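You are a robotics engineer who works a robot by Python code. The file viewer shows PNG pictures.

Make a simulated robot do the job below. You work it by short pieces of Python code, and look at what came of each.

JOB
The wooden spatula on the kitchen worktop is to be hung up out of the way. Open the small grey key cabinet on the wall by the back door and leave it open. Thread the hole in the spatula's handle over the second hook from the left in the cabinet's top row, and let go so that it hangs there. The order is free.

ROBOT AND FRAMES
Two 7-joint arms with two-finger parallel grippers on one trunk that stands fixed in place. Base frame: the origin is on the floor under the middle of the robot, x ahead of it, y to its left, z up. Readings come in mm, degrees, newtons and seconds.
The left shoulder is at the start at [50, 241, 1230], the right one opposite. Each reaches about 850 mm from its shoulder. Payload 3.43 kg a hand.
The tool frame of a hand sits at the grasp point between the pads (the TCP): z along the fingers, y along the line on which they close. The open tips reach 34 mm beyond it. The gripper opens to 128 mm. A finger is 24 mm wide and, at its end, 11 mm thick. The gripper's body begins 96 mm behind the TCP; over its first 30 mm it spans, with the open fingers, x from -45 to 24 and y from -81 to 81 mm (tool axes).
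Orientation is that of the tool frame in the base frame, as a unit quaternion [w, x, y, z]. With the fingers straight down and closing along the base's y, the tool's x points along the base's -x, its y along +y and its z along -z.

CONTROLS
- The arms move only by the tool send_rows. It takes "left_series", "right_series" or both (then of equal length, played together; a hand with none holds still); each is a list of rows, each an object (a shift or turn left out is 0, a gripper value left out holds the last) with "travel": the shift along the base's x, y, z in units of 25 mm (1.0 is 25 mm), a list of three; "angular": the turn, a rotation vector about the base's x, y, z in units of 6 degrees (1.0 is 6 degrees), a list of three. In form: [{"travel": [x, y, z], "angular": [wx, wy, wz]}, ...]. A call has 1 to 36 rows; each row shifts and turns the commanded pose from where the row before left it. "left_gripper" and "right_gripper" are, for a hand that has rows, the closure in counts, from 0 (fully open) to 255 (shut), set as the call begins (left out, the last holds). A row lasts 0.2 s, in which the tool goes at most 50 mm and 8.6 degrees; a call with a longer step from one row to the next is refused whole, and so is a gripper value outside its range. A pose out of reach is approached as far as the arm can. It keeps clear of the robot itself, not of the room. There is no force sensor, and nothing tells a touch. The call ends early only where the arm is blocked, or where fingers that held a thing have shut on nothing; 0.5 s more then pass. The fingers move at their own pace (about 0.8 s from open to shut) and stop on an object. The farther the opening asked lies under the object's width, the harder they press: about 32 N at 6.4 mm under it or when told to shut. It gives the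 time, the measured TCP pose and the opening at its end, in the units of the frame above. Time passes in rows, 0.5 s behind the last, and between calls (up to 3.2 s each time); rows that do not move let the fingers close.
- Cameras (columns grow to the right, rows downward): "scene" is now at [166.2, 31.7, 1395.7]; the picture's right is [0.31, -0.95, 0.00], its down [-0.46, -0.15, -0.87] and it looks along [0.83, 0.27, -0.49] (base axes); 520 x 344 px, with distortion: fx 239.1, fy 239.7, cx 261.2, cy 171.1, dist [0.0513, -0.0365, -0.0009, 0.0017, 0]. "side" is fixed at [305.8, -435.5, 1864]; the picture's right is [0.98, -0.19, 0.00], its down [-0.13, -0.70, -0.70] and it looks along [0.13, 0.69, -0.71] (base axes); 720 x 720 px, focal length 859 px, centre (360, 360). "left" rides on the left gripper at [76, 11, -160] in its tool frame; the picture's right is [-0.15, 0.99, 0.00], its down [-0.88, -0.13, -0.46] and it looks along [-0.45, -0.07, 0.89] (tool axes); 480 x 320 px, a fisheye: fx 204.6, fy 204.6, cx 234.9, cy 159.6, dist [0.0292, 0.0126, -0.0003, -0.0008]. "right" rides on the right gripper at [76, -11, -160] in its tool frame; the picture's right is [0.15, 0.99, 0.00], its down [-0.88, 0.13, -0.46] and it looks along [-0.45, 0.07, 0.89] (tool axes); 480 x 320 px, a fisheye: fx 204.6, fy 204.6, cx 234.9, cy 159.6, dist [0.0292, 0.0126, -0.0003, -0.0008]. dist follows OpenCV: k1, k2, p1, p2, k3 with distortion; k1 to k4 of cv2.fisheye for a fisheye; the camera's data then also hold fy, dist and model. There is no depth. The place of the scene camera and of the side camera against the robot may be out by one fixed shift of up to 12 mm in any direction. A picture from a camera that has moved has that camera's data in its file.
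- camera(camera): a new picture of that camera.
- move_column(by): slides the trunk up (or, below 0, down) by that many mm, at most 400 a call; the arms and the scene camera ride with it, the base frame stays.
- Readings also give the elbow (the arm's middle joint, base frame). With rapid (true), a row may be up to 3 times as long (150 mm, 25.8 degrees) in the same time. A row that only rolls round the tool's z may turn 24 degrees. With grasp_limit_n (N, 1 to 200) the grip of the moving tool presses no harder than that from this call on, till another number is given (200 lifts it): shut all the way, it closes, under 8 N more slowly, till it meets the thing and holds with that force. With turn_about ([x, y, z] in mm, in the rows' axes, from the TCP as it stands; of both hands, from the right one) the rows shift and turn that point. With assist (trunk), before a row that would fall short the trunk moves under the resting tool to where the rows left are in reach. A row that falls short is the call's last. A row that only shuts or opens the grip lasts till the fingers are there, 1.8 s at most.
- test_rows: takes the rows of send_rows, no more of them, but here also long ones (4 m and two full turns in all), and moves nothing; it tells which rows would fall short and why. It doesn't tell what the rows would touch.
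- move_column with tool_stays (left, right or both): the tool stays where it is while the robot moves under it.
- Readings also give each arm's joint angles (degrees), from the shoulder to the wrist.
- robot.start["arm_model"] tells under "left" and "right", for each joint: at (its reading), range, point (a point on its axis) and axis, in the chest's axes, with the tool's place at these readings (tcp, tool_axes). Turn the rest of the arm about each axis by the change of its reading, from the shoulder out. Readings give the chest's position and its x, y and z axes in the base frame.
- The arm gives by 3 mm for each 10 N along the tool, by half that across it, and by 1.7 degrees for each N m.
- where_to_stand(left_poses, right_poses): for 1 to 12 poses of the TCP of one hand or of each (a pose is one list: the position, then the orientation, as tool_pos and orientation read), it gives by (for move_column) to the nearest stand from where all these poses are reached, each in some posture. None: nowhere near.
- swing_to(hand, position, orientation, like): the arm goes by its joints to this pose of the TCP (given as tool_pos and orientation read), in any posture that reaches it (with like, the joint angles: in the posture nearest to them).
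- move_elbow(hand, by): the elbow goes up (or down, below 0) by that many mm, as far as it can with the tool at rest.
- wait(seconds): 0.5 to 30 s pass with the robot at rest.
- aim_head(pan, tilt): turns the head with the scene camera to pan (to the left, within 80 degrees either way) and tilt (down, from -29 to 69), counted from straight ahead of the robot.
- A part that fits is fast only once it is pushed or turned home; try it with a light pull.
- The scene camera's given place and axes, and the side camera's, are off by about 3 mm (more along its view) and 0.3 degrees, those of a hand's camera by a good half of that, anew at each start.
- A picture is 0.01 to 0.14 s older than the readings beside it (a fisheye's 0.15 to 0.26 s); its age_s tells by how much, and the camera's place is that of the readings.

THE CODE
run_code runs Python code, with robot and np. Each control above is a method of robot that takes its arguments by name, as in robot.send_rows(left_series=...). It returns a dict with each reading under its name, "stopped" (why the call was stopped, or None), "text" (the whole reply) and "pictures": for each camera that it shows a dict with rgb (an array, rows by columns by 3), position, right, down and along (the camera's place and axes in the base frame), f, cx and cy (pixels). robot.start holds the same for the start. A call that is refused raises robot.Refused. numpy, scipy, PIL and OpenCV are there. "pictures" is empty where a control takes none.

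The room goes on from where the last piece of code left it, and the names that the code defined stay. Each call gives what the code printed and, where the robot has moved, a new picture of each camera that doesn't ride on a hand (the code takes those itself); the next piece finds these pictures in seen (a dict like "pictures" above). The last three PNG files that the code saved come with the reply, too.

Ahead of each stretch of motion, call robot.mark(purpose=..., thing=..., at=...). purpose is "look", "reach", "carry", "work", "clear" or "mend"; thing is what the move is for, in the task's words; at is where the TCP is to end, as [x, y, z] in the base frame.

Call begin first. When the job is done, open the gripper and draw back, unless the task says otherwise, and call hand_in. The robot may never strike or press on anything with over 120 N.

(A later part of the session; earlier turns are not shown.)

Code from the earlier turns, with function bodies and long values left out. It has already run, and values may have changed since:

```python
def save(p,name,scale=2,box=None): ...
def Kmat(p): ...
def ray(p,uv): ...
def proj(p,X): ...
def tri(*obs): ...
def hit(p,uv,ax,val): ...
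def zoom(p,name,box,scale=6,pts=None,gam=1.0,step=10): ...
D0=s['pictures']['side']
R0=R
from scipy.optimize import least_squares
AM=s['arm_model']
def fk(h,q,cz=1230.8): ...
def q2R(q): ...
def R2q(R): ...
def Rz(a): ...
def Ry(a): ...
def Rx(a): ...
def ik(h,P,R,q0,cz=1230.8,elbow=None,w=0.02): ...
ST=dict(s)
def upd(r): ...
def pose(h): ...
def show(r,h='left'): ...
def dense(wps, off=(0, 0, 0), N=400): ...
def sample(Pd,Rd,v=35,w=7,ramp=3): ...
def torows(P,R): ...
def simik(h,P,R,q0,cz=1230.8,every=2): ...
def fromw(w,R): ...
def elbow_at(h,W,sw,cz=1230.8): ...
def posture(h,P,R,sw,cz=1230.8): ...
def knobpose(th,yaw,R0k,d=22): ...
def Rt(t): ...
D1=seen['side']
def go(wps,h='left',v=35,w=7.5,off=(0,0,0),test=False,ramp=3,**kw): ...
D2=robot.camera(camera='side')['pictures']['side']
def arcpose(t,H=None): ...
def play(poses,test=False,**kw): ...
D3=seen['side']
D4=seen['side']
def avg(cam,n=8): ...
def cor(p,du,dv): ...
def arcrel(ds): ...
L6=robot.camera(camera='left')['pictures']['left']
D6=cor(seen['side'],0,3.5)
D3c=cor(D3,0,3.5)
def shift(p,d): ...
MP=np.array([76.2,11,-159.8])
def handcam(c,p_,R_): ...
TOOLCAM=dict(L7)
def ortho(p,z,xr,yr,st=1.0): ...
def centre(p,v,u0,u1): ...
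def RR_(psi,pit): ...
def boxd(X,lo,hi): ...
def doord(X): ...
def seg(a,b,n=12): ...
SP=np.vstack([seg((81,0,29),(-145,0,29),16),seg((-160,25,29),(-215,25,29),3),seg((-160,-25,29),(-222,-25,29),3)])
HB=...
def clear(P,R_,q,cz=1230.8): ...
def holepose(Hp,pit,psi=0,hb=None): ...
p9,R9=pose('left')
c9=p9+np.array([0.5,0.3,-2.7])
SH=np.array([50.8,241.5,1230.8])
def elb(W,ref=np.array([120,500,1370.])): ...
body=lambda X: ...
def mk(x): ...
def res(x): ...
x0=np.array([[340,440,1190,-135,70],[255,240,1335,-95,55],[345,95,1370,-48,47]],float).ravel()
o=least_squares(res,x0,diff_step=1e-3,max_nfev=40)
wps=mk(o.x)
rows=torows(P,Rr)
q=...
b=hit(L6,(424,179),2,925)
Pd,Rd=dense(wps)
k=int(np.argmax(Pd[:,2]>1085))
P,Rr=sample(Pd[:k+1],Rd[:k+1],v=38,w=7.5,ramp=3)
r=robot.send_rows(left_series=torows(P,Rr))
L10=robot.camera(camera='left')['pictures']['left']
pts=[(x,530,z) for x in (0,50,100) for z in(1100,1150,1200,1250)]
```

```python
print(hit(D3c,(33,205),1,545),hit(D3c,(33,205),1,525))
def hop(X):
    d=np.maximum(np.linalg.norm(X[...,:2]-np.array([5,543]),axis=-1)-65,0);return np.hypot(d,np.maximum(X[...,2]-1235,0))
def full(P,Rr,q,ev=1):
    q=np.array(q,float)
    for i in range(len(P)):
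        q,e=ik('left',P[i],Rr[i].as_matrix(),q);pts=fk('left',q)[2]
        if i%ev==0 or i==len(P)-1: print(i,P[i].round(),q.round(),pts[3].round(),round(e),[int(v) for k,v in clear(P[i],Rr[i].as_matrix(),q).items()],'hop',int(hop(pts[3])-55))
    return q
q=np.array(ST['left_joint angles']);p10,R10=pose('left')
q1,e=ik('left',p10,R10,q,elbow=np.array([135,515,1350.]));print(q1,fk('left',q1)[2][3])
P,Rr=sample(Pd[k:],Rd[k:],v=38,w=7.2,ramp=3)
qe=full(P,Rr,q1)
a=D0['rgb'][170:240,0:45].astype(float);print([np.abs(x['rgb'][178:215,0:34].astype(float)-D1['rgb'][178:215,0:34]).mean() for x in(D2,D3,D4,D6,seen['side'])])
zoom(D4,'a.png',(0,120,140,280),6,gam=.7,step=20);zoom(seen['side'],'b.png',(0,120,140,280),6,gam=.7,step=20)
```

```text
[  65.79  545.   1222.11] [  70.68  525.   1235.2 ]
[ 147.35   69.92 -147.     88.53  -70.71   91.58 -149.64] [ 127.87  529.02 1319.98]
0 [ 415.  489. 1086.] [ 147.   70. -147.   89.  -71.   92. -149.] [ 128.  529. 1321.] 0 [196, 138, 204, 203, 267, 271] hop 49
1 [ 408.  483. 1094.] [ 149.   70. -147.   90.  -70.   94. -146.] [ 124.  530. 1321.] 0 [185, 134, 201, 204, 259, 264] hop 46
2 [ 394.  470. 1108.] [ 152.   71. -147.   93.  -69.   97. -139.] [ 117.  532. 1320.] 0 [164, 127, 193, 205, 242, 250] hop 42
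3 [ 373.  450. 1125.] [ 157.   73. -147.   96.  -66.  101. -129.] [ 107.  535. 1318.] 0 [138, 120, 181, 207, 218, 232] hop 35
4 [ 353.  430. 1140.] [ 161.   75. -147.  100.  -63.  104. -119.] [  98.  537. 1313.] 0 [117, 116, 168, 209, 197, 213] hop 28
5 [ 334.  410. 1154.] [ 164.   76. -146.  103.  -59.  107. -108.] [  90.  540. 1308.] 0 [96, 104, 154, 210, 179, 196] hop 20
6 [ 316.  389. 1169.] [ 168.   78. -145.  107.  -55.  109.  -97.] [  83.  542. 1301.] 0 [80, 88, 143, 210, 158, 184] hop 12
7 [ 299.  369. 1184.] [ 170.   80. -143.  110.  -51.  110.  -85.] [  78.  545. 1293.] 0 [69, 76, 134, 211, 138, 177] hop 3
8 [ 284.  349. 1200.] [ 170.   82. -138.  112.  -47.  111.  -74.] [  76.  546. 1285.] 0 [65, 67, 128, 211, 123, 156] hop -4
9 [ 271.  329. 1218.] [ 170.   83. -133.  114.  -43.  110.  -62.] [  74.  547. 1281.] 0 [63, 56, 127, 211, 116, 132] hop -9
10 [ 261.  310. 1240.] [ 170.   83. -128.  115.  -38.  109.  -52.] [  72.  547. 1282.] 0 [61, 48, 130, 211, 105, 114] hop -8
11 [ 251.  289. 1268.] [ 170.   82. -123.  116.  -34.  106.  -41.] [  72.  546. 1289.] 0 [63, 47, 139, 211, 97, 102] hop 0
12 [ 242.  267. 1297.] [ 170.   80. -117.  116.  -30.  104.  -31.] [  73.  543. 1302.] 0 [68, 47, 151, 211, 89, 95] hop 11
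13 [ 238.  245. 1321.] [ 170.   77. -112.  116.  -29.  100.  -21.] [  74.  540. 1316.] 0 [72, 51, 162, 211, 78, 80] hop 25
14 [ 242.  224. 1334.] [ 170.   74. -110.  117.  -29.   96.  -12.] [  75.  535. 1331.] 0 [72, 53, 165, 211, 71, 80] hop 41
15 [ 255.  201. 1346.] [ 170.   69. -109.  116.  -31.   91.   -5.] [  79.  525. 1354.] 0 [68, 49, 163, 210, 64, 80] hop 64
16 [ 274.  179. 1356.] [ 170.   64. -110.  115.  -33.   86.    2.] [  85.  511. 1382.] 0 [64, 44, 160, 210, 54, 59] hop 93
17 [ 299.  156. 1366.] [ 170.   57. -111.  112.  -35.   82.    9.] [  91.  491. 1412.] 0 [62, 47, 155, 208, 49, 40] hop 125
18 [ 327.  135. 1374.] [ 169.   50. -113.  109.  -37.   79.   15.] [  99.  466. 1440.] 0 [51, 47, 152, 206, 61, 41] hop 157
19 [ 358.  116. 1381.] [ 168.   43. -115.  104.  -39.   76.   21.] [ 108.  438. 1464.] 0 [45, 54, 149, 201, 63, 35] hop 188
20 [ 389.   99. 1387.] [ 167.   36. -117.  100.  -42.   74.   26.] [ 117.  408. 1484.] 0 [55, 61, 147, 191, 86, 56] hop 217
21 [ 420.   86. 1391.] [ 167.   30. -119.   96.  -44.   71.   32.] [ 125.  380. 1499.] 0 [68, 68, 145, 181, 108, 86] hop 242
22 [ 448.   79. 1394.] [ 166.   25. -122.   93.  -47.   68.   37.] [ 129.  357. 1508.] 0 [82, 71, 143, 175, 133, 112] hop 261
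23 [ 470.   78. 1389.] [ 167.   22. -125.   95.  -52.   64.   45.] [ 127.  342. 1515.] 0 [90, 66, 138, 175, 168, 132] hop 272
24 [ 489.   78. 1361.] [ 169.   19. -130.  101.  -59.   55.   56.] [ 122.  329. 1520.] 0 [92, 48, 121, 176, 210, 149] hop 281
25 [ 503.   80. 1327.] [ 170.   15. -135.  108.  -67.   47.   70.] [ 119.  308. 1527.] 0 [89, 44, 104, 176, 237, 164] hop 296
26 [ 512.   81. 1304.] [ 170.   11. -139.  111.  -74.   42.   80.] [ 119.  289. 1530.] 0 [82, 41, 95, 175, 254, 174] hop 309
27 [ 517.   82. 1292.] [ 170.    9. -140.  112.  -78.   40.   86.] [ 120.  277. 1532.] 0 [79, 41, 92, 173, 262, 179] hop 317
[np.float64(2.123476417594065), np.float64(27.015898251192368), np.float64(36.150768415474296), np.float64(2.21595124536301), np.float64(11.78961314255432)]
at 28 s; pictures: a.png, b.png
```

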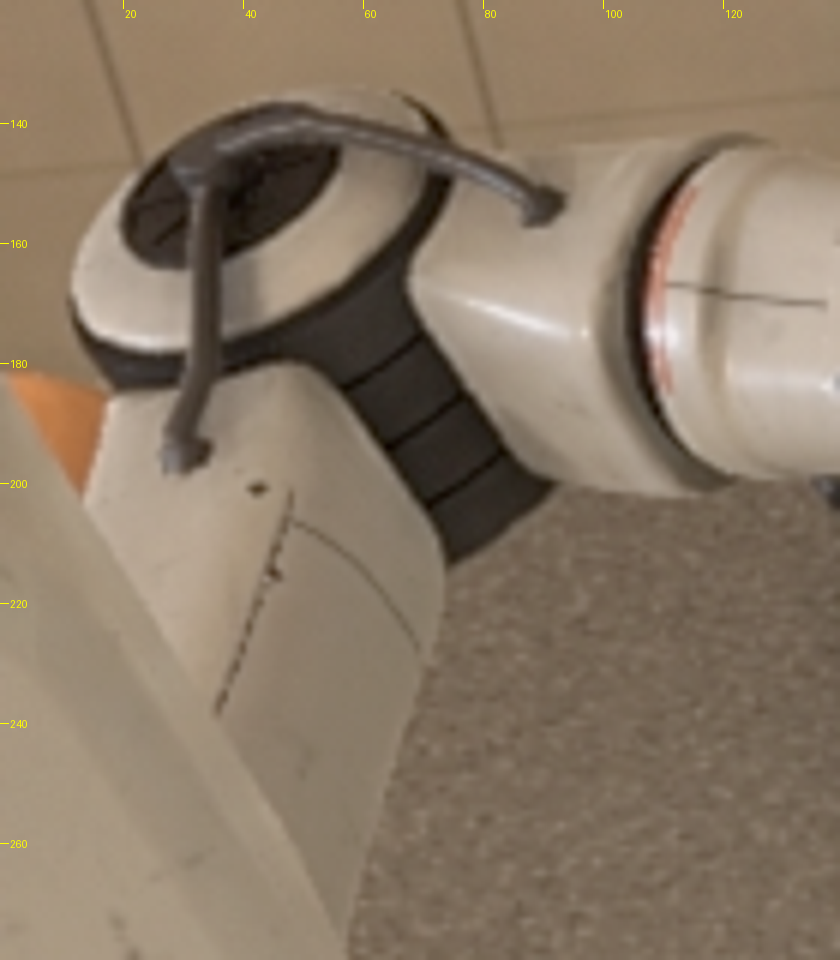

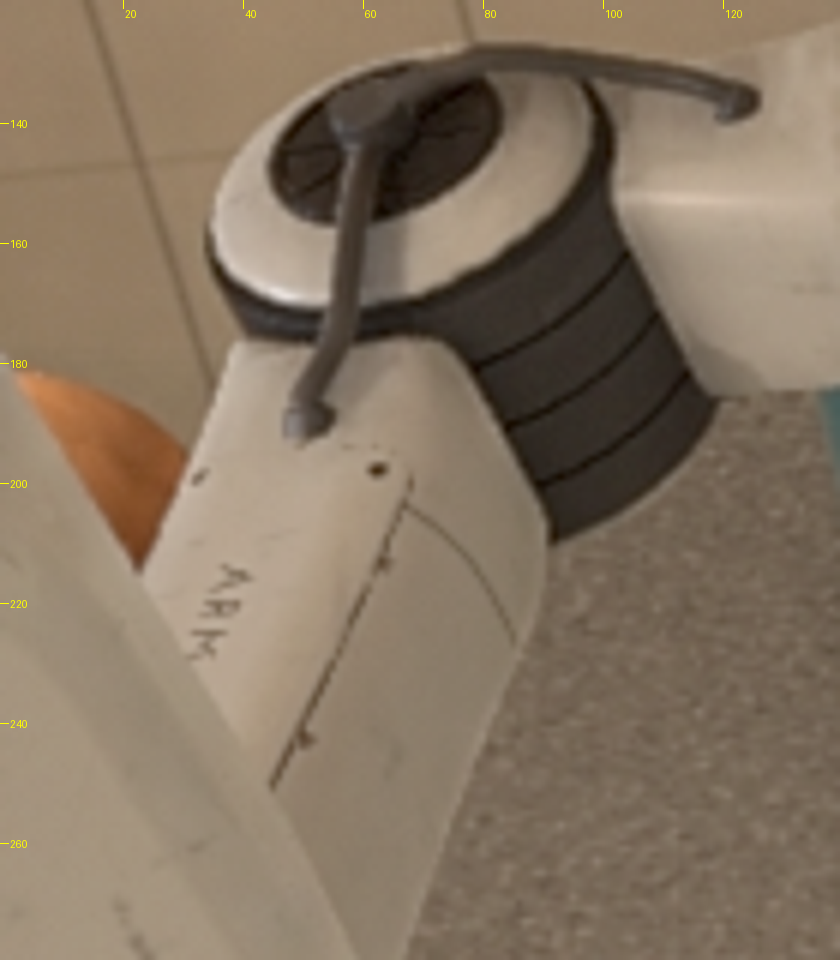

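```python
import time
_m=AM['left'];_p=np.array(_m['point']);_a=np.array(_m['axis']);_a/=np.linalg.norm(_a,axis=1)[:,None];_at=np.array(_m['at']);_K=[np.array([[0,-a[2],a[1]],[a[2],0,-a[0]],[-a[1],a[0],0]]) for a in _a];_K2=[K@K for K in _K];_T=np.array(_m['tool_axes']).T;_tcp=np.array(_m['tcp']);RG=np.array(_m['range']);I3=np.eye(3)
def ffk(q):
    R=I3;t=np.array([.8,.4,1230.8]);pts=np.empty((7,3));axs=np.empty((7,3));th=np.radians(q-_at);sn=np.sin(th);cs=1-np.cos(th)
    for i in range(7):
        pts[i]=R@_p[i]+t;axs[i]=R@_a[i];R=R@(I3+sn[i]*_K[i]+cs[i]*_K2[i]);t=pts[i]-R@_p[i]
    return R@_tcp+t,R@_T,pts,axs
def fik(P_,R_,q,n=3):
    for _ in range(n):
        p,Rr_,pts,axs=ffk(q);E=R_@Rr_.T;w=.5*np.array([E[2,1]-E[1,2],E[0,2]-E[2,0],E[1,0]-E[0,1]])
        J=np.vstack([np.cross(axs,p-pts).T,axs.T*300]);q=q+np.degrees(J.T@np.linalg.solve(J@J.T+4*np.eye(6),np.r_[P_-p,w*300]))
    return q,pts,axs
ang=np.linspace(0,2*np.pi,12,endpoint=False)
def hopd(pts,axs):
    a=axs[3];u=np.cross(a,[1,0,0]);u/=np.linalg.norm(u);v=np.cross(a,u);ring=46*(np.outer(np.cos(ang),u)+np.outer(np.sin(ang),v))
    X=np.vstack([pts[3]+ring+a*h for h in(-55,-25,25,55)]+[pts[3]+.25*(pts[1]-pts[3])+ring+a*h for h in(-45,45)])
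    d=np.linalg.norm(X[:,:2]-np.array([3,543]),axis=1)-64;dz=X[:,2]-1228
    return (np.hypot(np.maximum(d,0),np.maximum(dz,0))+np.minimum(np.maximum(d,dz),0)).min()
q10=np.array(ST['left_joint angles'],float);print('now',hopd(*ffk(q10)[2:]),'at 88',hopd(*ffk(np.array([129.7,81.7,-114,118.2,-37.5,69.8,-55.2]))[2:]))
def mk(x):
    x=x.reshape(-1,6);return [(p10,R10)]+[(a[:3],RR_(a[3],a[4])@Rx(a[5]-100)) for a in x]+[holepose((585,82,1330),35)]
def ev(Pd_,Rm):
    q=q10.copy();T=[]
    for P_,R_ in zip(Pd_,Rm):
        q,pts,axs=fik(P_,R_,q);sp=P_+SP@R_.T;hb=P_+HB@R_.T
        T.append([doord(sp).min()-6,doord(hb).min(),body(sp).min()-6,body(hb).min(),hopd(pts,axs),doord(seg(pts[3],pts[5])).min()-48,np.minimum(q-RG[:,0],RG[:,1]-q).min(),*pts[3],*q])
    return np.array(T)
def res(x):
    Pd_,Rd_=dense(mk(x),N=36);T=ev(Pd_,Rd_.as_matrix())
    pen=np.maximum(0,np.array([45,42,45,35,45,50,3])-T[:,:7])*np.array([1,1,1,1,1,1,5])
    return np.r_[pen.ravel(),np.linalg.norm(np.diff(Pd_,axis=0),axis=1)*.25,np.degrees((Rd_[1:]*Rd_[:-1].inv()).magnitude())*1.5]
t=time.time();sols=[]
for x0 in ([[290,370,1260,-115,62,100],[240,240,1345,-80,55,100],[440,85,1385,-20,48,100]],[[285,350,1130,-115,80,100],[235,230,1200,-80,75,100],[400,70,1300,-25,60,100]]):
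    o=least_squares(res,np.array(x0,float).ravel(),diff_step=1e-3,max_nfev=22,x_scale=np.tile([4,4,4,1,1,1],3));sols.append(o);print(o.cost,o.x.reshape(-1,6),time.time()-t)
    Pd_,Rd_=dense(mk(o.x),N=36);print(ev(Pd_,Rd_.as_matrix())[:,:7].min(0))
```

```text
now 29.307396503659927 at 88 0.2291479732827986
1929.4045357939283 [[ 366.73  382.86 1134.31 -139.43   70.42   98.61]
 [ 239.48  252.02 1323.62  -81.49   65.95   97.87]
 [ 425.84   92.44 1368.84  -20.55   48.12  101.1 ]] 6.210953950881958
[41.19 34.08 46.38 32.38 28.31 71.91  1.89]
1860.0382952126342 [[ 399.99  421.98 1109.94 -149.95   80.93   99.16]
 [ 242.72  252.54 1328.4   -86.52   67.22  105.25]
 [ 378.28  104.96 1387.84  -33.11   56.24  100.52]] 11.603209495544434
[41.64 34.72 56.47 33.28 28.31 73.15  1.9 ]
at 28 s; pictures: none, as the robot has not moved
```

```python
for o in sols:
    P,Rr=sample(*dense(mk(o.x)),v=36,w=7,ramp=3);rows=torows(P,Rr)
    T=ev(P,Rr.as_matrix())
    with np.printoptions(linewidth=200): print(np.c_[P,T].round().astype(int))
    print(len(rows),robot.test_rows(left_series=rows)['text'])
```

```text
[[ 416  491 1086  198  140  318  272   28  209   14  133  538 1274  123   76 -114   89  -80  101 -147]
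 [ 412  480 1089  185  133  307  266   31  203   13  135  537 1276  123   76 -114   89  -79  102 -144]
 [ 404  460 1096  159  119  283  257   35  191   11  140  535 1280  124   74 -113   91  -75  104 -138]
 [ 391  429 1108  122  104  250  247   42  176    8  147  532 1287  124   72 -113   92  -70  107 -128]
 [ 378  401 1122   91   95  221  235   47  160    6  152  529 1292  125   71 -112   94  -64  109 -119]
 [ 363  378 1138   64   74  195  226   49  147    4  152  528 1296  126   71 -112   95  -58  111 -109]
 [ 346  358 1160   46   51  171  218   47  135    3  146  529 1298  129   71 -111   98  -53  112  -99]
 [ 327  341 1184   41   41  151  194   44  124    2  137  532 1300  132   73 -109  101  -48  113  -88]
 [ 308  327 1209   42   37  135  165   42  117    2  127  534 1301  136   74 -108  104  -44  113  -77]
 [ 290  313 1236   47   34  118  140   40  114    2  118  536 1304  141   75 -106  107  -39  113  -65]
 [ 272  300 1261   55   37  104  120   41  119    2  111  536 1308  145   75 -104  109  -36  113  -54]
 [ 258  287 1285   63   41   95  107   45  131    3  106  535 1315  149   75 -102  110  -33  112  -43]
 [ 247  274 1304   68   39   92  102   51  143    4  103  533 1324  153   74 -101  111  -31  111  -33]
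 [ 241  261 1318   71   45   83   90   57  154    6  100  530 1334  156   72 -100  111  -30  109  -24]
 [ 240  246 1327   70   50   81   83   63  160    9   99  527 1344  158   70 -100  113  -30  106  -16]
 [ 246  228 1334   67   48   87   85   72  161   10  100  521 1356  160   68 -100  113  -31  102   -9]
 [ 257  209 1341   63   43   70   83   84  159    9  103  514 1372  161   65 -100  113  -33   99   -1]
 [ 273  189 1347   59   40   59   58   98  156    8  107  503 1389  162   61 -101  113  -35   94    5]
 [ 293  169 1353   57   44   47   42  113  151    8  112  490 1407  162   57 -102  112  -38   90   12]
 [ 317  149 1358   58   43   50   41  128  146    8  118  475 1424  162   52 -104  111  -42   85   18]
 [ 342  131 1362   47   42   61   35  144  140    8  123  458 1441  162   48 -106  110  -45   81   25]
 [ 369  115 1366   45   41   72   34  159  134    8  129  441 1456  162   43 -108  108  -49   77   31]
 [ 395  102 1368   55   42   98   56  172  129    7  133  423 1469  163   39 -110  107  -53   73   38]
 [ 420   94 1369   67   43  127   79  185  124    7  136  406 1480  163   35 -113  106  -58   70   45]
 [ 444   89 1363   79   41  159  101  195  116    7  137  390 1490  163   32 -116  107  -64   66   53]
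 [ 469   85 1343   86   40  195  127  207  100    7  142  372 1498  163   28 -120  109  -71   60   64]
 [ 493   83 1318   89   43  230  152  222   84    7  149  349 1505  163   23 -125  112  -79   56   76]
 [ 509   82 1301   83   41  252  170  233   75    8  157  331 1509  162   20 -128  112  -85   54   84]
 [ 517   82 1292   79   41  262  179  239   72    9  161  321 1510  161   18 -129  112  -88   53   89]]
28 every row is in reach
[[ 416  491 1086  198  140  318  272   28  209   14  133  538 1274  123   76 -114   89  -80  101 -147]
 [ 414  480 1089  185  132  308  266   31  201   13  136  537 1277  123   75 -114   90  -79  102 -144]
 [ 409  458 1096  159  116  289  255   37  185   12  142  534 1282  124   74 -113   92  -77  103 -138]
 [ 401  426 1108  121   98  260  243   45  161   10  151  530 1290  124   71 -113   94  -72  105 -128]
 [ 388  399 1126   87   92  231  227   50  141    7  154  527 1296  126   70 -112   96  -68  108 -118]
 [ 371  378 1148   64   70  202  213   50  126    5  150  528 1301  129   71 -110   99  -63  110 -108]
 [ 352  360 1172   47   50  176  202   48  114    4  141  530 1303  132   72 -109  102  -58  111  -98]
 [ 332  345 1196   42   41  154  191   46  108    3  131  533 1304  135   73 -107  105  -53  112  -87]
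 [ 312  330 1221   42   44  136  172   44  106    2  121  535 1305  139   74 -105  107  -48  113  -77]
 [ 292  316 1246   46   36  119  146   41  112    2  113  536 1307  144   75 -103  110  -44  113  -66]
 [ 274  303 1269   53   35  105  126   41  125    2  106  537 1311  148   75 -101  111  -40  113  -55]
 [ 260  289 1290   59   37   95  113   45  140    3  101  536 1317  152   75 -100  112  -37  112  -45]
 [ 249  275 1308   64   44   92  107   53  154    5   98  534 1325  155   74  -98  113  -34  110  -35]
 [ 243  260 1323   66   47   83   95   59  165    7   97  530 1335  158   72  -97  113  -33  108  -26]
 [ 244  243 1334   65   47   81   88   68  170   10   97  525 1348  159   70  -97  113  -33  105  -18]
 [ 250  224 1344   61   42   88   76   80  170    9  101  517 1365  161   66  -98  113  -34  102  -10]
 [ 263  202 1355   58   42   83   69   96  168    9  106  506 1385  161   62  -99  112  -35   98   -3]
 [ 280  179 1364   55   42   70   47  114  165    8  112  491 1406  162   57 -100  110  -36   95    4]
 [ 301  157 1373   55   55   57   37  133  160    8  119  473 1426  162   52 -101  107  -38   91   10]
 [ 325  136 1380   53   66   60   38  150  155    8  126  455 1444  162   47 -103  104  -41   87   16]
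 [ 350  118 1385   44   68   62   32  164  151    8  132  437 1458  162   43 -105  102  -43   84   22]
 [ 373  107 1388   48   67   73   41  175  146    8  135  423 1469  162   39 -107  101  -47   80   28]
 [ 396  100 1385   56   61   95   59  181  140    8  136  412 1476  162   37 -110  101  -51   76   35]
 [ 418   94 1375   64   50  123   79  187  129    7  136  402 1483  163   35 -113  104  -56   71   42]
 [ 442   89 1360   76   39  155  100  195  116    7  137  390 1490  163   32 -116  107  -62   66   51]
 [ 467   85 1340   85   39  190  124  206  100    7  141  373 1498  163   28 -121  110  -70   60   62]
 [ 492   83 1317   88   43  228  151  222   85    7  147  348 1506  163   23 -126  112  -78   55   75]
 [ 509   82 1300   83   41  251  170  235   76    8  154  329 1510  162   19 -129  112  -84   53   84]
 [ 517   82 1292   79   41  262  179  241   73    9  159  319 1512  161   17 -130  112  -87   52   89]]
28 every row is in reach
at 28 s; pictures: scene, side
```

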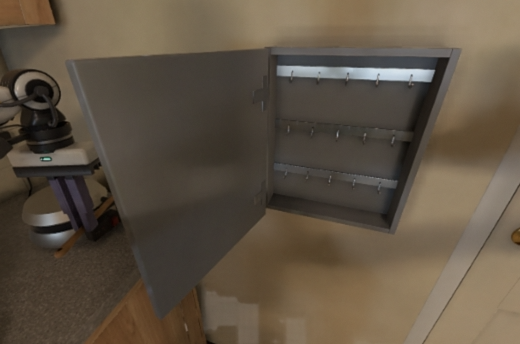

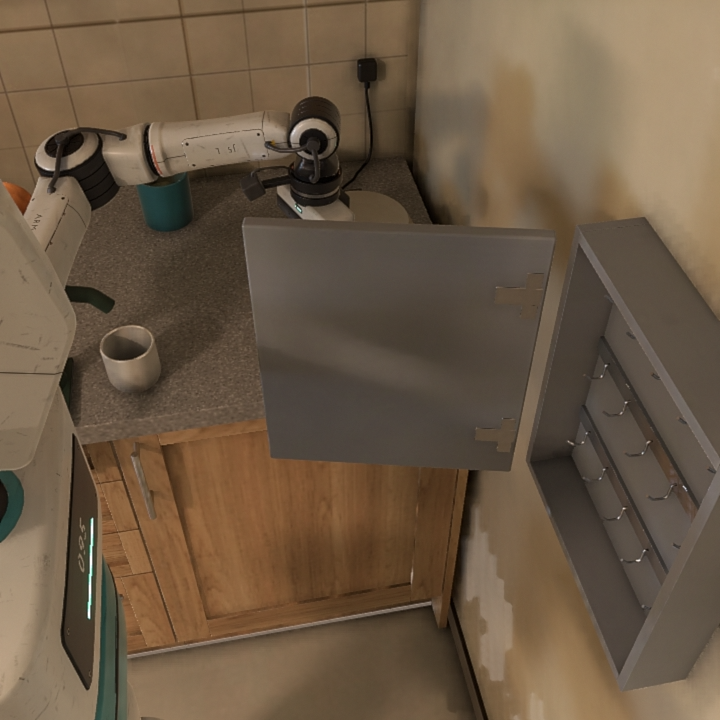

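```python
r=robot.send_rows(left_series=rows);show(r);print(P[-1])
L11=robot.camera(camera='left')['pictures']['left'];p11,R11=pose('left');L11c=handcam(L11,p11,R11);save(L11,'l.png')
HK=np.array([[653.3,82,1323],[661.3,82,1315.3],[674.2,82,1315.3],[675,82,1333],[679,82,1334]])
zoom(L11,'a.png',(150,20,300,130),7,gam=.7,pts=proj(L11c,HK))
```

```text
stopped None t 34.1
{'left_tool_pos': [516.6, 81.8, 1290.5], 'left_orientation': [0.002, 0.886, -0.001, 0.465], 'left_finger_gap': 10.9, 'left_joint angles': [147.4, 25.8, -114.2, 112.7, -97.5, 67.4, 87.9], 'left_elbow': [213.1, 361.7, 1466.8], "left joints allow a turn about the tool's z of": [260.0, -80.0]} [0.3, 1.4, 1230.0]
[ 517.     82.   1292.16]
at 34 s; pictures: scene, side, l.png, a.png
```

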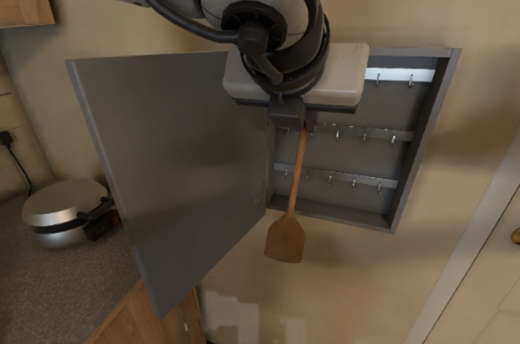

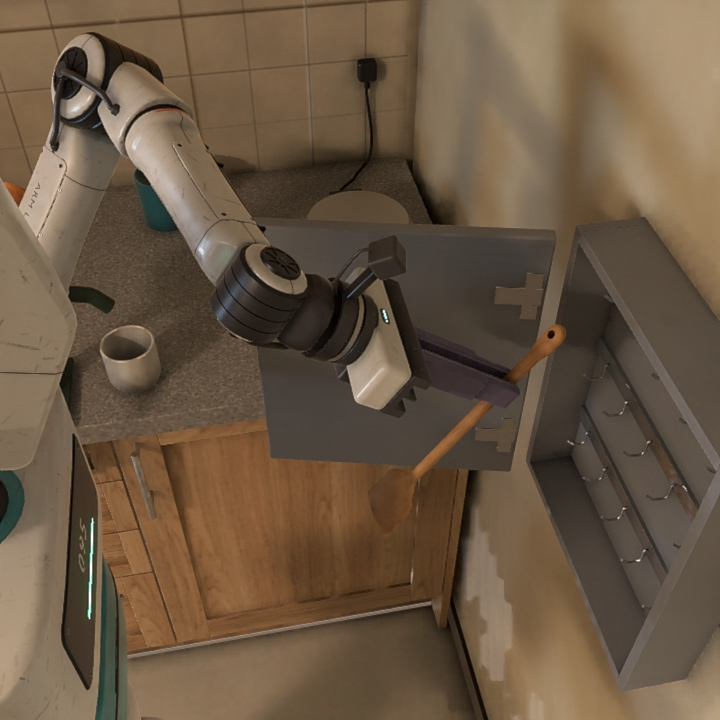

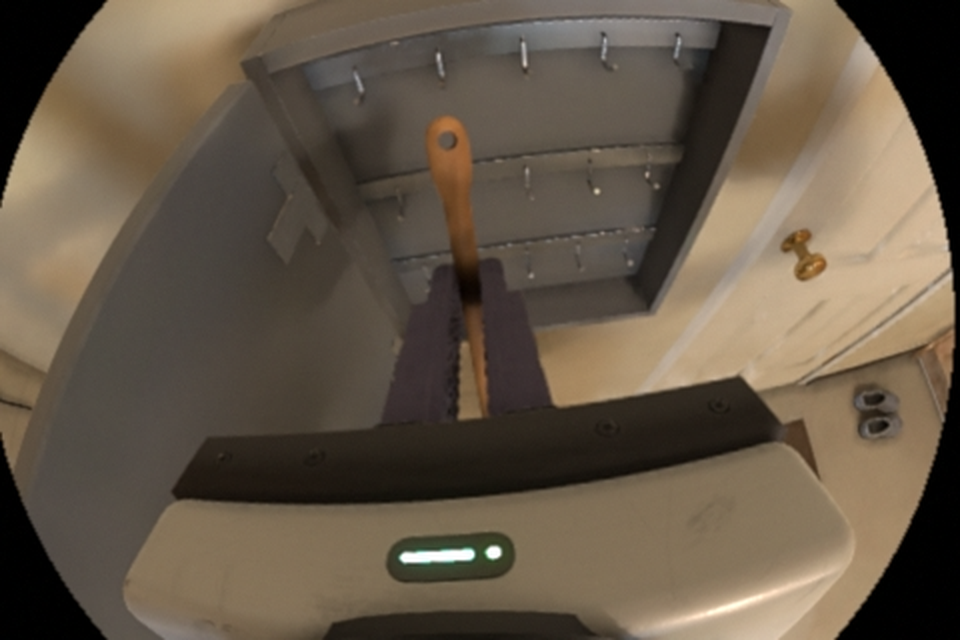

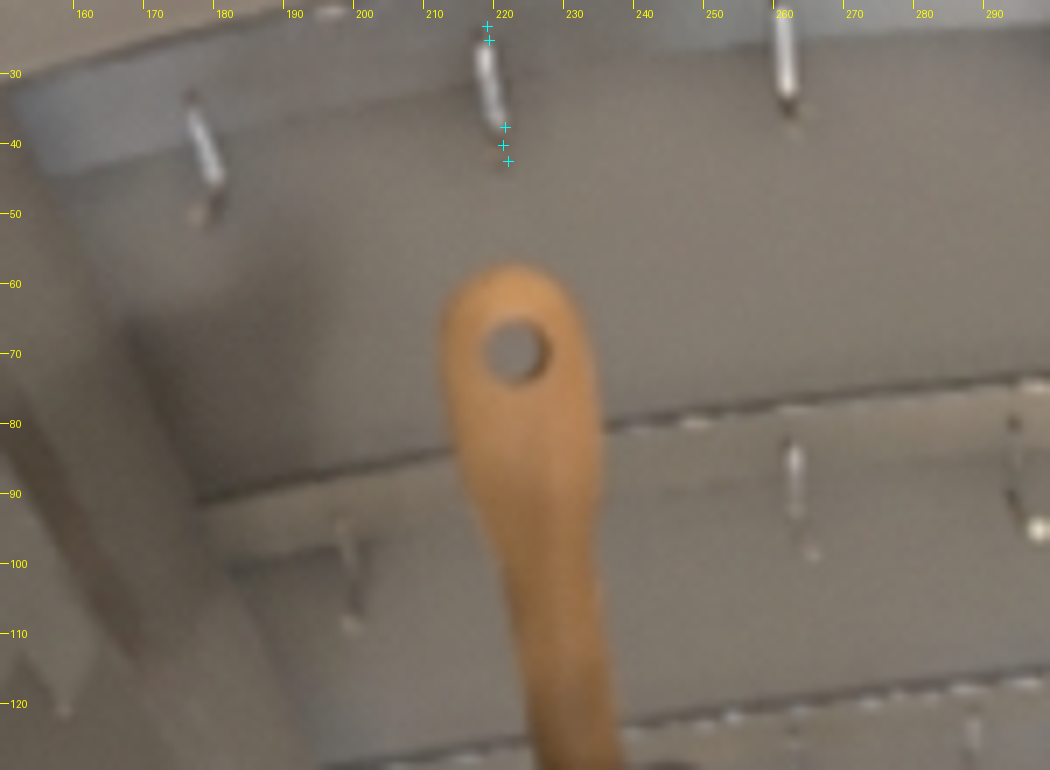

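```python
def zc(p,name,box,scale,pts=None,step=5):
    q=dict(p);a=np.asarray(p['rgb']).astype(float);c=a[box[1]:box[3],box[0]:box[2]];lo,hi=np.percentile(c,[0.5,99.7]);q['rgb']=np.clip((a-lo)/(hi-lo),0,1)*255;zoom(q,name,box,scale,pts,step=step)
A11=handcam(avg('left',6),p11,R11);D11=cor(avg('side',6),0,3.5)
zc(A11,'a.png',(200,15,245,85),14);zc(D11,'b.png',(530,310,650,360),10)
q11=np.array(ST['left_joint angles'])
print(clear(p11,R11,q11))
for Hp,pit in [((650,82,1325),35),((661,82,1316),33),((670,82,1312),25),((670,82,1312),20),((670,82,1312),15)]:
    P_,R_=holepose(Hp,pit)
    for sw in (130,140,150,165):
        q,o,E,W=posture('left',P_,R_,sw);q=np.r_[q,o[0]];print(pit,sw,q.round(),E.round(),{k:int(v) for k,v in clear(P_,R_,q).items() if 'door' in k})
for sw in (130,135,140,145):print(sw,elbow_at('left',p11-236*R11[:,2],sw))
```

```text
{'sp_door': np.float64(79.76609998095056), 'hand_door': np.float64(41.102069567191926), 'fore_door': np.float64(38.71832083567308), 'up_door': np.float64(113.70747272044775), 'sp_body': np.float64(263.44351984467045), 'hand_body': np.float64(178.18278750252193)}
35 130 [ 142.   22. -118.  101.  -99.   62.   82.] [ 239.  341. 1457.] {'sp_door': 73, 'hand_door': 24, 'fore_door': 18, 'up_door': 83}
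35 140 [ 149.   18. -127.  101.  -93.   55.   83.] [ 216.  321. 1481.] {'sp_door': 73, 'hand_door': 24, 'fore_door': 36, 'up_door': 101}
35 150 [ 155.   13. -135.  101.  -87.   47.   83.] [ 194.  297. 1501.] {'sp_door': 73, 'hand_door': 24, 'fore_door': 53, 'up_door': 118}
35 165 [ 162.    4. -146.  101.  -75.   35.   80.] [ 162.  253. 1521.] {'sp_door': 73, 'hand_door': 24, 'fore_door': 76, 'up_door': 142}
33 130 [ 140.   21. -119.  101. -104.   61.   85.] [ 247.  339. 1451.] {'sp_door': 69, 'hand_door': 22, 'fore_door': 6, 'up_door': 75}
33 140 [ 147.   17. -128.  101.  -99.   53.   87.] [ 225.  319. 1476.] {'sp_door': 69, 'hand_door': 22, 'fore_door': 25, 'up_door': 91}
33 150 [ 153.   12. -136.  101.  -93.   45.   88.] [ 204.  294. 1496.] {'sp_door': 69, 'hand_door': 22, 'fore_door': 43, 'up_door': 109}
33 165 [ 160.    3. -146.  101.  -83.   34.   87.] [ 173.  249. 1516.] {'sp_door': 69, 'hand_door': 22, 'fore_door': 67, 'up_door': 133}
25 130 [ 137.   21. -121.  105. -120.   61.   96.] [ 260.  339. 1439.] {'sp_door': 59, 'hand_door': 20, 'fore_door': -17, 'up_door': 63}
25 140 [ 144.   17. -129.  105. -116.   54.  101.] [ 239.  317. 1466.] {'sp_door': 59, 'hand_door': 20, 'fore_door': 3, 'up_door': 76}
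25 150 [ 150.   12. -137.  105. -113.   46.  105.] [ 219.  291. 1487.] {'sp_door': 59, 'hand_door': 20, 'fore_door': 23, 'up_door': 94}
25 165 [ 157.    2. -147.  105. -109.   35.  112.] [ 189.  243. 1509.] {'sp_door': 59, 'hand_door': 20, 'fore_door': 52, 'up_door': 119}
20 130 [ 135.   21. -122.  108. -129.   62.  103.] [ 267.  339. 1432.] {'sp_door': 55, 'hand_door': 20, 'fore_door': -30, 'up_door': 56}
20 140 [ 142.   17. -130.  108. -126.   56.  109.] [ 247.  316. 1459.] {'sp_door': 55, 'hand_door': 20, 'fore_door': -8, 'up_door': 68}
20 150 [ 148.   11. -138.  108. -124.   49.  115.] [ 227.  288. 1482.] {'sp_door': 55, 'hand_door': 20, 'fore_door': 14, 'up_door': 85}
20 165 [ 155.    2. -148.  108. -123.   39.  125.] [ 198.  240. 1505.] {'sp_door': 55, 'hand_door': 20, 'fore_door': 45, 'up_door': 110}
15 130 [ 133.   21. -123.  109. -138.   65.  109.] [ 275.  337. 1423.] {'sp_door': 52, 'hand_door': 20, 'fore_door': -42, 'up_door': 48}
15 140 [ 139.   16. -131.  109. -136.   59.  116.] [ 257.  313. 1452.] {'sp_door': 52, 'hand_door': 20, 'fore_door': -19, 'up_door': 57}
15 150 [ 145.   10. -139.  109. -134.   54.  123.] [ 238.  285. 1475.] {'sp_door': 52, 'hand_door': 20, 'fore_door': 4, 'up_door': 73}
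15 165 [ 153.    1. -148.  109. -133.   45.  135.] [ 209.  235. 1498.] {'sp_door': 52, 'hand_door': 20, 'fore_door': 39, 'up_door': 100}
130 [ 215.8   361.08 1465.21]
135 [ 201.48  352.84 1478.54]
140 [ 187.08  343.11 1490.75]
145 [ 172.73  331.98 1501.76]
at 34 s; pictures: a.png, b.png
```

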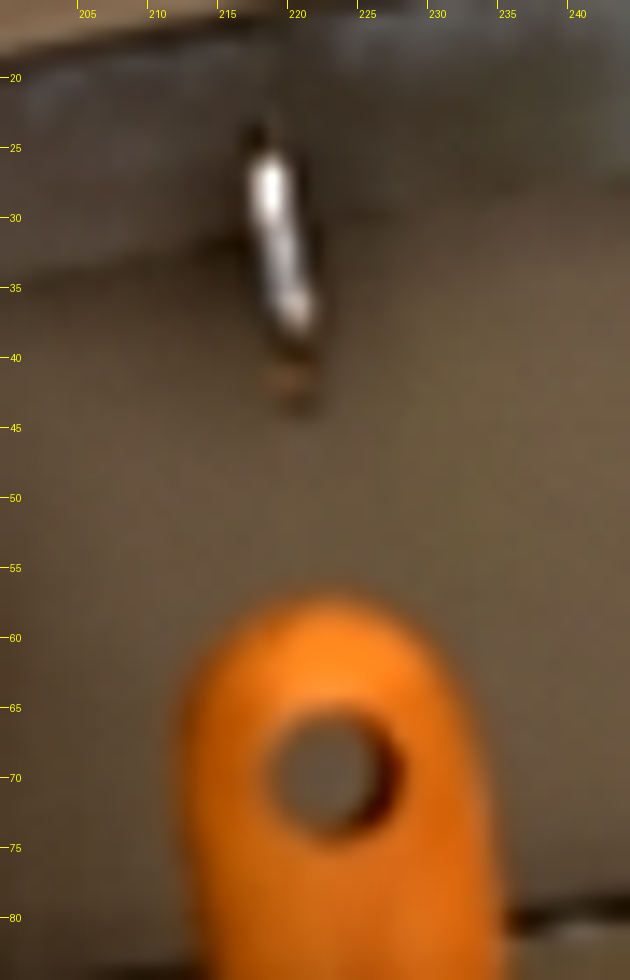

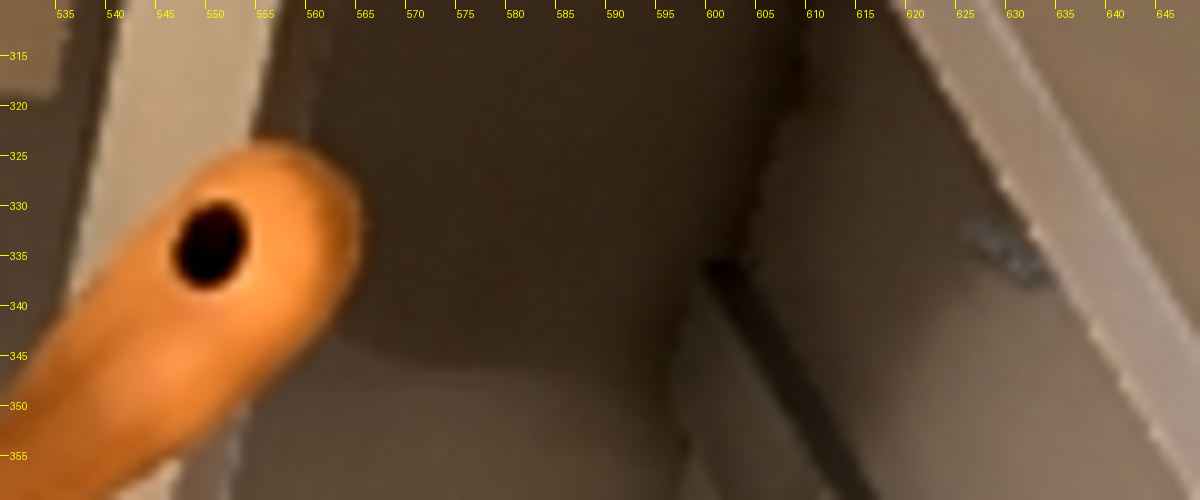

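```python
hf,e1=tri((A11,(223.3,69.8)),(D11,(550.6,334)));tip,e2=tri((A11,(220.2,41.2)),(D11,(627,332.6)))
print(hf,e1,'tool',R11.T@(hf-p11),'tip',tip,e2,'bend',hit(D11,(634,337.5),1,tip[1]))
print(hit(TOOLCAM,(223.3,69.8),2,24),hit(TOOLCAM,(222.7,69.6),2,34),L11['position']-R11@MP)
r=robot.move_elbow(hand='left',by=55);show(r)
print(clear(*pose('left'),ST['left_joint angles']))
```

```text
[ 578.46   82.11 1333.9 ] [0.1, 0.1] tool [70.86 -0.42 26.26] tip [ 655.09   83.73 1320.88] [0.1, 0.1] bend [ 663.83   83.73 1312.93]
[70.87  0.12 24.  ] [70.85 -0.99 34.  ] [ 517.26   83.68 1290.68]
stopped None t 35.3
{'left_tool_pos': [516.8, 82.0, 1290.6], 'left_orientation': [0.002, 0.886, -0.001, 0.464], 'left_finger_gap': 10.9, 'left_joint angles': [166.4, 13.1, -136.1, 112.6, -82.8, 44.9, 87.7], 'left_elbow': [135.4, 296.7, 1523.4]} [0.2, -0.5, 1230.2]
{'sp_door': np.float64(79.50590838039213), 'hand_door': np.float64(40.824364823860826), 'fore_door': np.float64(82.83295355852638), 'up_door': np.float64(164.16415264845955), 'sp_body': np.float64(263.2909951744332), 'hand_body': np.float64(178.47341499574623)}
at 35 s; pictures: scene, side
```

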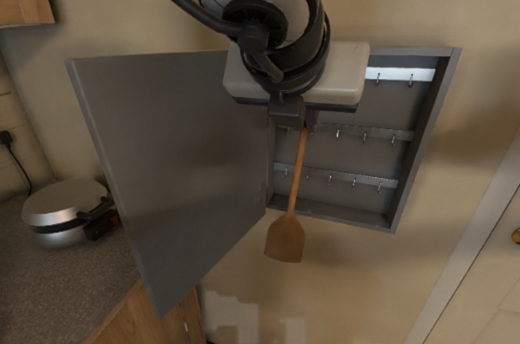

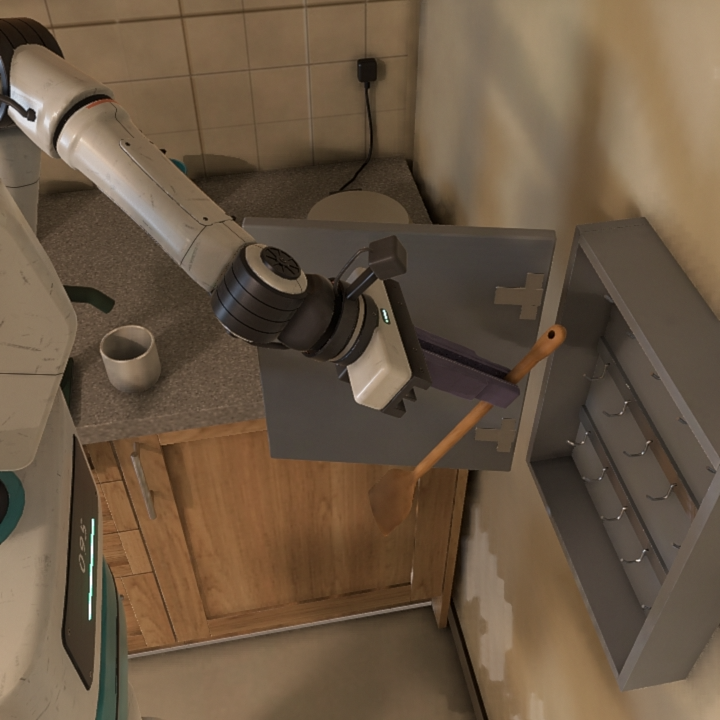

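```python
def rel(d,fr,**kw):
    d=np.array(d,float);fr=np.array(fr,float);fr/=fr.sum()
    r=robot.send_rows(left_series=[{"travel":[float(x) for x in d*f/25],"angular":[0,0,0]} for f in fr],**kw);show(r);return r
def look():
    p,R_=pose('left');A=handcam(avg('left',5),p,R_);D=cor(avg('side',5),0,3.5)
    zc(A,'a.png',(200,35,250,90),16);zc(D,'b.png',(595,305,665,365),14)
    print({k:int(v) for k,v in clear(p,R_,ST['left_joint angles']).items()});return A,D
r=rel((63.2,1.6,-3.5),[1,2,3,3,2,1])
A12,D12=look()
```

```text
stopped None t 36.9
{'left_tool_pos': [580.6, 83.3, 1288.6], 'left_orientation': [0.003, 0.886, -0.002, 0.463], 'left_finger_gap': 10.9, 'left_joint angles': [149.0, 18.5, -126.2, 100.9, -93.1, 54.7, 82.1], 'left_elbow': [216.2, 324.1, 1482.5], "left joints allow a turn about the tool's z of": [250.0, -90.0]} [0.7, 0.1, 1230.2]
{'sp_door': 72, 'hand_door': 23, 'fore_door': 37, 'up_door': 102, 'sp_body': 326, 'hand_body': 242}
at 37 s; pictures: scene, side, a.png, b.png
```

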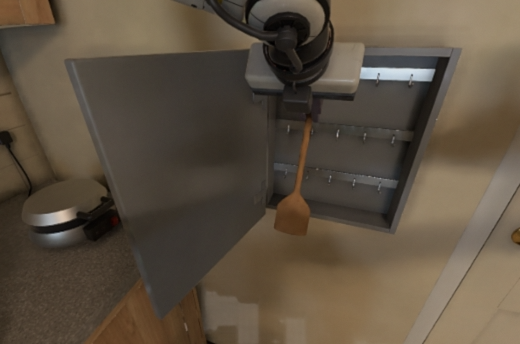

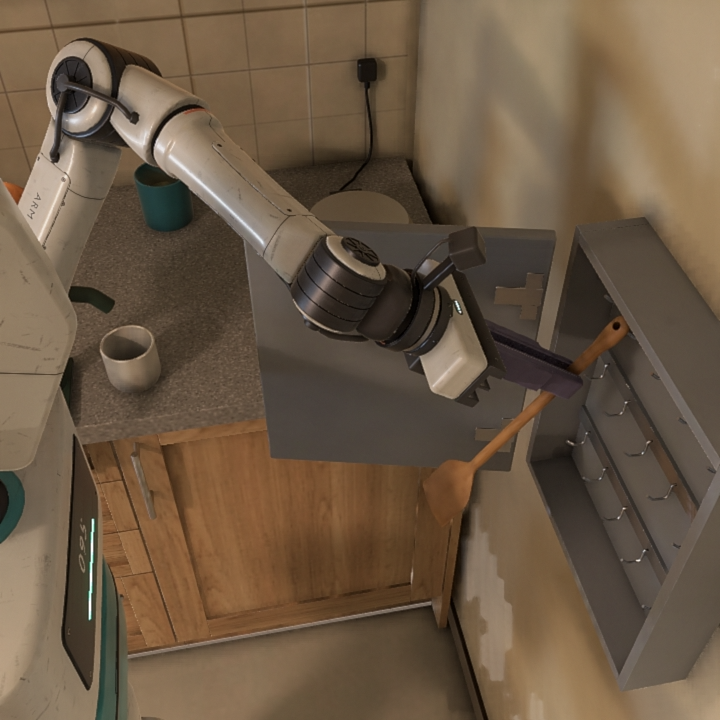

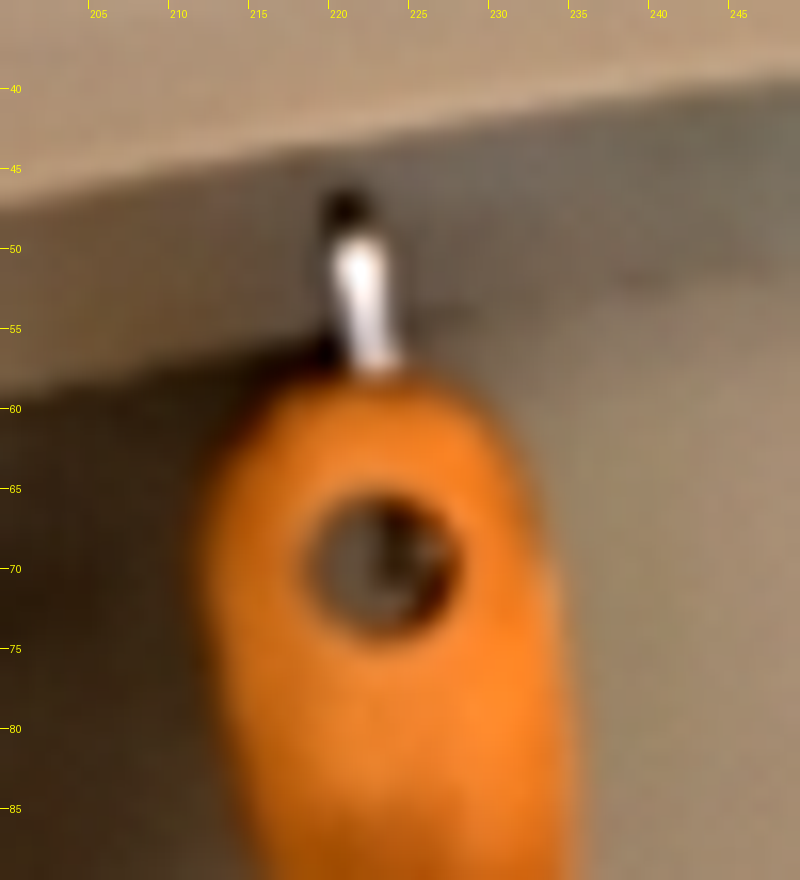

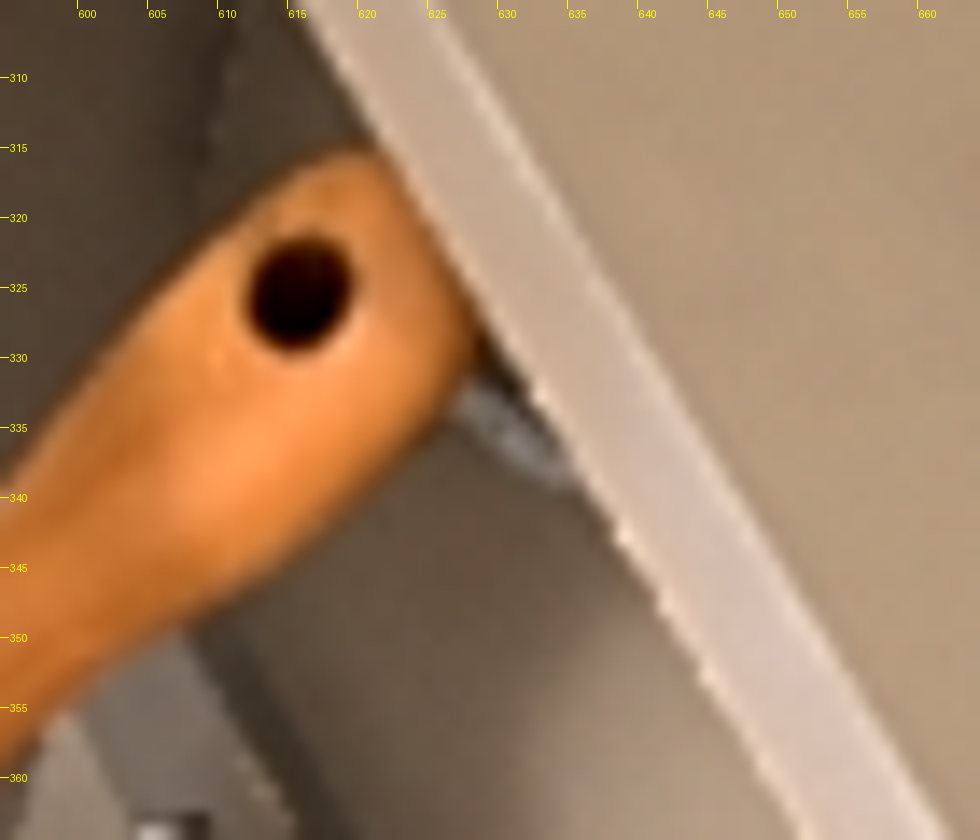

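```python
qs=[[145.2,-8.3,-121.8,91.8,-85.1,57.3,97.2],[136.0,-9.3,-123.9,85.6,-91.9,56.4,96.5],[136.1,-9.4,-124.0,85.6,-91.7,56.9,96.7],[147.1,18.9,-124.0,126.9,-111.5,37.7,94.6],[129.7,81.7,-114.0,118.2,-37.5,69.8,-55.2],[127.9,76.8,-116.9,100.8,-30.8,87.0,-76.1],[122.9,65.9,-118.4,79.4,-27.6,103.4,-95.5],[113.2,71.3,-119.2,79.1,-81.6,84.5,-166.1],[105.7,71.2,-120.5,80.1,-82.2,75.5,-163.3],[123.1,75.9,-113.8,88.3,-80.0,101.0,-147.3],[147.4,25.8,-114.2,112.7,-97.5,67.4,87.9],[166.4,13.1,-136.1,112.6,-82.8,44.9,87.7],[149.0,18.5,-126.2,100.9,-93.1,54.7,82.1]]
def null(q):
    p,_,pts,axs=ffk(q);J=np.vstack([np.cross(axs,p-pts).T,axs.T*300]);n=np.linalg.svd(J)[2][-1];return -n*np.sign(n[2])
def swv(q):
    pts=ffk(q)[2];u=pts[5]-SH;u/=np.linalg.norm(u);dn=np.array([0,0,-1.])+u*u[2];dn/=np.linalg.norm(dn);e=pts[3]-SH;return np.degrees(np.arctan2(e@np.cross(u,dn),e@dn))
for q in qs:
    q=np.array(q);n=null(q);print(n,round(n@(q-_at),1),round(n@(q-RG.mean(1)),1),round(swv(q)))
print(tri((A12,(223.4,69.9)),(D12,(616,325.4))),tri((A12,(224.4,69.3)),(D12,(627,332.6))))
```

```text
[ 0.43 -0.27 -0.44 -0.    0.52 -0.52 -0.05] -4.1 34.2 154
[ 0.41 -0.27 -0.48 -0.    0.52 -0.51  0.02] 6.4 39.1 148
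[ 0.41 -0.27 -0.48 -0.    0.52 -0.51  0.02] 5.8 38.7 149
[ 0.5  -0.32 -0.47 -0.   -0.01 -0.55  0.35] 120.6 133.1 141
[ 0.67 -0.04 -0.73 -0.    0.09 -0.07 -0.09] -27.6 131.0 86
[ 0.63 -0.07 -0.75 -0.    0.14 -0.08 -0.14] -26.2 132.8 90
[ 0.52 -0.11 -0.77 -0.    0.24 -0.12 -0.23] -23.5 130.8 96
[ 0.55 -0.1  -0.77 -0.    0.25 -0.2  -0.03] -31.4 91.5 100
[ 0.54 -0.1  -0.76 -0.    0.25 -0.21 -0.03] -33.1 88.9 105
[ 0.61 -0.07 -0.76 -0.    0.16 -0.16 -0.03] -31.5 103.4 89
[ 0.51 -0.21 -0.58 -0.    0.3  -0.52  0.07] 13.1 64.4 131
[ 0.38 -0.39 -0.46 -0.    0.42 -0.55 -0.1 ] 15.7 57.5 158
[ 0.42 -0.29 -0.56 -0.    0.39 -0.51  0.03] 18.9 63.4 139
(array([ 641.38,   83.07, 1332.81]), [0.0, 0.0]) (array([ 654.53,   82.64, 1322.77]), [0.8, 0.8])
at 37 s; pictures: none, as the robot has not moved
```

```python
idx=[0,1,2,3,4,5,6,7,8,9,10,12]
N=[]
for i in idx:
    pts=ffk(np.array(qs[i]))[2];n=np.cross(pts[5]-SH,pts[3]-SH);N.append(n/np.linalg.norm(n))
N=np.array(N);rv=np.linalg.svd(N)[2][-1];print(rv,np.degrees(N@rv))
pts=ffk(_at)[2];n=np.cross(pts[5]-SH,pts[3]-SH);print(np.degrees(n@rv/np.linalg.norm(n)))
```

```text
[-0.56  0.83  0.08] [  0.75  -2.82  -2.86  -3.37  10.26   5.86  -1.22  -5.55 -10.73   5.22
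   6.78  -5.03]
17.54195027959785
at 37 s; pictures: none, as the robot has not moved
```

```python
S12=avg('scene',5)
zoom(S12,'a.png',(260,170,340,250),11,gam=.6);zoom(D12,'b.png',(410,440,590,550),6,gam=.6)
HC=np.array([70.9,-0.7,30])
for pit,psi,ro in [(13,0,0),(13,10,0),(13,14,0),(13,14,3),(16,14,0),(25,7,0)]:
    R_=Rx(-ro)@Ry(pit)@Rz(psi)@RR_(0,0);P_=np.array([666,83,1313])-R_@HC
    for sw in (130,140,145):
        q,o,E,W=posture('left',P_,R_,sw);q=np.r_[q,o[0]];print(pit,psi,ro,sw,q.round(),E.round(),W.round(),{k:int(v) for k,v in clear(P_,R_,q).items() if 'door' in k},round(null(q)@(q-_at)))
```

```text
13 0 0 130 [ 132.   21. -124.  110. -142.   66.  112.] [ 279.  336. 1419.] [ 391.   82. 1304.] {'sp_door': 51, 'hand_door': 20, 'fore_door': -48, 'up_door': 44} 101
13 0 0 140 [ 138.   16. -132.  110. -140.   61.  119.] [ 261.  312. 1448.] [ 391.   82. 1304.] {'sp_door': 51, 'hand_door': 20, 'fore_door': -24, 'up_door': 52} 129
13 0 0 145 [ 141.   13. -136.  110. -139.   58.  122.] [ 252.  298. 1460.] [ 391.   82. 1304.] {'sp_door': 51, 'hand_door': 20, 'fore_door': -11, 'up_door': 58} 144
13 10 0 130 [ 128.   14. -120.  104. -136.   79.  110.] [ 296.  298. 1412.] [ 395.   36. 1303.] {'sp_door': 52, 'hand_door': 45, 'fore_door': -36, 'up_door': 6} 62
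13 10 0 140 [ 135.    9. -127.  104. -132.   73.  115.] [ 278.  277. 1440.] [ 395.   36. 1303.] {'sp_door': 52, 'hand_door': 45, 'fore_door': -9, 'up_door': 24} 81
13 10 0 145 [ 138.    7. -131.  104. -129.   70.  118.] [ 268.  264. 1452.] [ 395.   36. 1303.] {'sp_door': 52, 'hand_door': 45, 'fore_door': 5, 'up_door': 35} 90
13 14 0 130 [ 127.   11. -119.  101. -134.   83.  109.] [ 302.  282. 1408.] [ 399.   18. 1302.] {'sp_door': 52, 'hand_door': 56, 'fore_door': -34, 'up_door': -9} 49
13 14 0 140 [ 133.    7. -126.  101. -129.   77.  114.] [ 284.  262. 1435.] [ 399.   18. 1302.] {'sp_door': 52, 'hand_door': 56, 'fore_door': -4, 'up_door': 14} 65
13 14 0 145 [ 136.    4. -130.  101. -126.   74.  117.] [ 274.  250. 1447.] [ 399.   18. 1302.] {'sp_door': 52, 'hand_door': 56, 'fore_door': 10, 'up_door': 26} 73
13 14 3 130 [ 127.   11. -118.  101. -133.   82.  111.] [ 301.  282. 1410.] [ 399.   17. 1305.] {'sp_door': 64, 'hand_door': 56, 'fore_door': -32, 'up_door': -8} 50
13 14 3 140 [ 134.    7. -126.  101. -128.   76.  116.] [ 283.  262. 1437.] [ 399.   17. 1305.] {'sp_door': 64, 'hand_door': 56, 'fore_door': -3, 'up_door': 15} 66
13 14 3 145 [ 137.    4. -129.  101. -126.   73.  119.] [ 273.  250. 1448.] [ 399.   17. 1305.] {'sp_door': 64, 'hand_door': 56, 'fore_door': 11, 'up_door': 28} 74
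16 14 0 130 [ 128.   11. -118.  100. -130.   82.  106.] [ 298.  284. 1414.] [ 399.   18. 1316.] {'sp_door': 53, 'hand_door': 56, 'fore_door': -28, 'up_door': -2} 44
16 14 0 140 [ 135.    7. -125.  100. -125.   76.  111.] [ 279.  264. 1441.] [ 399.   18. 1316.] {'sp_door': 53, 'hand_door': 56, 'fore_door': 0, 'up_door': 21} 59
16 14 0 145 [ 138.    5. -129.  100. -122.   72.  113.] [ 268.  252. 1452.] [ 399.   18. 1316.] {'sp_door': 53, 'hand_door': 56, 'fore_door': 15, 'up_door': 33} 67
25 7 0 130 [ 134.   17. -118.  102. -119.   70.   97.] [ 274.  314. 1435.] [ 397.   50. 1360.] {'sp_door': 60, 'hand_door': 38, 'fore_door': -12, 'up_door': 39} 42
25 7 0 140 [ 141.   13. -126.  102. -114.   63.  101.] [ 253.  294. 1461.] [ 397.   50. 1360.] {'sp_door': 60, 'hand_door': 38, 'fore_door': 11, 'up_door': 57} 57
25 7 0 145 [ 144.   10. -130.  102. -112.   60.  102.] [ 242.  282. 1472.] [ 397.   50. 1360.] {'sp_door': 60, 'hand_door': 38, 'fore_door': 23, 'up_door': 68} 64
at 37 s; pictures: a.png, b.png
```

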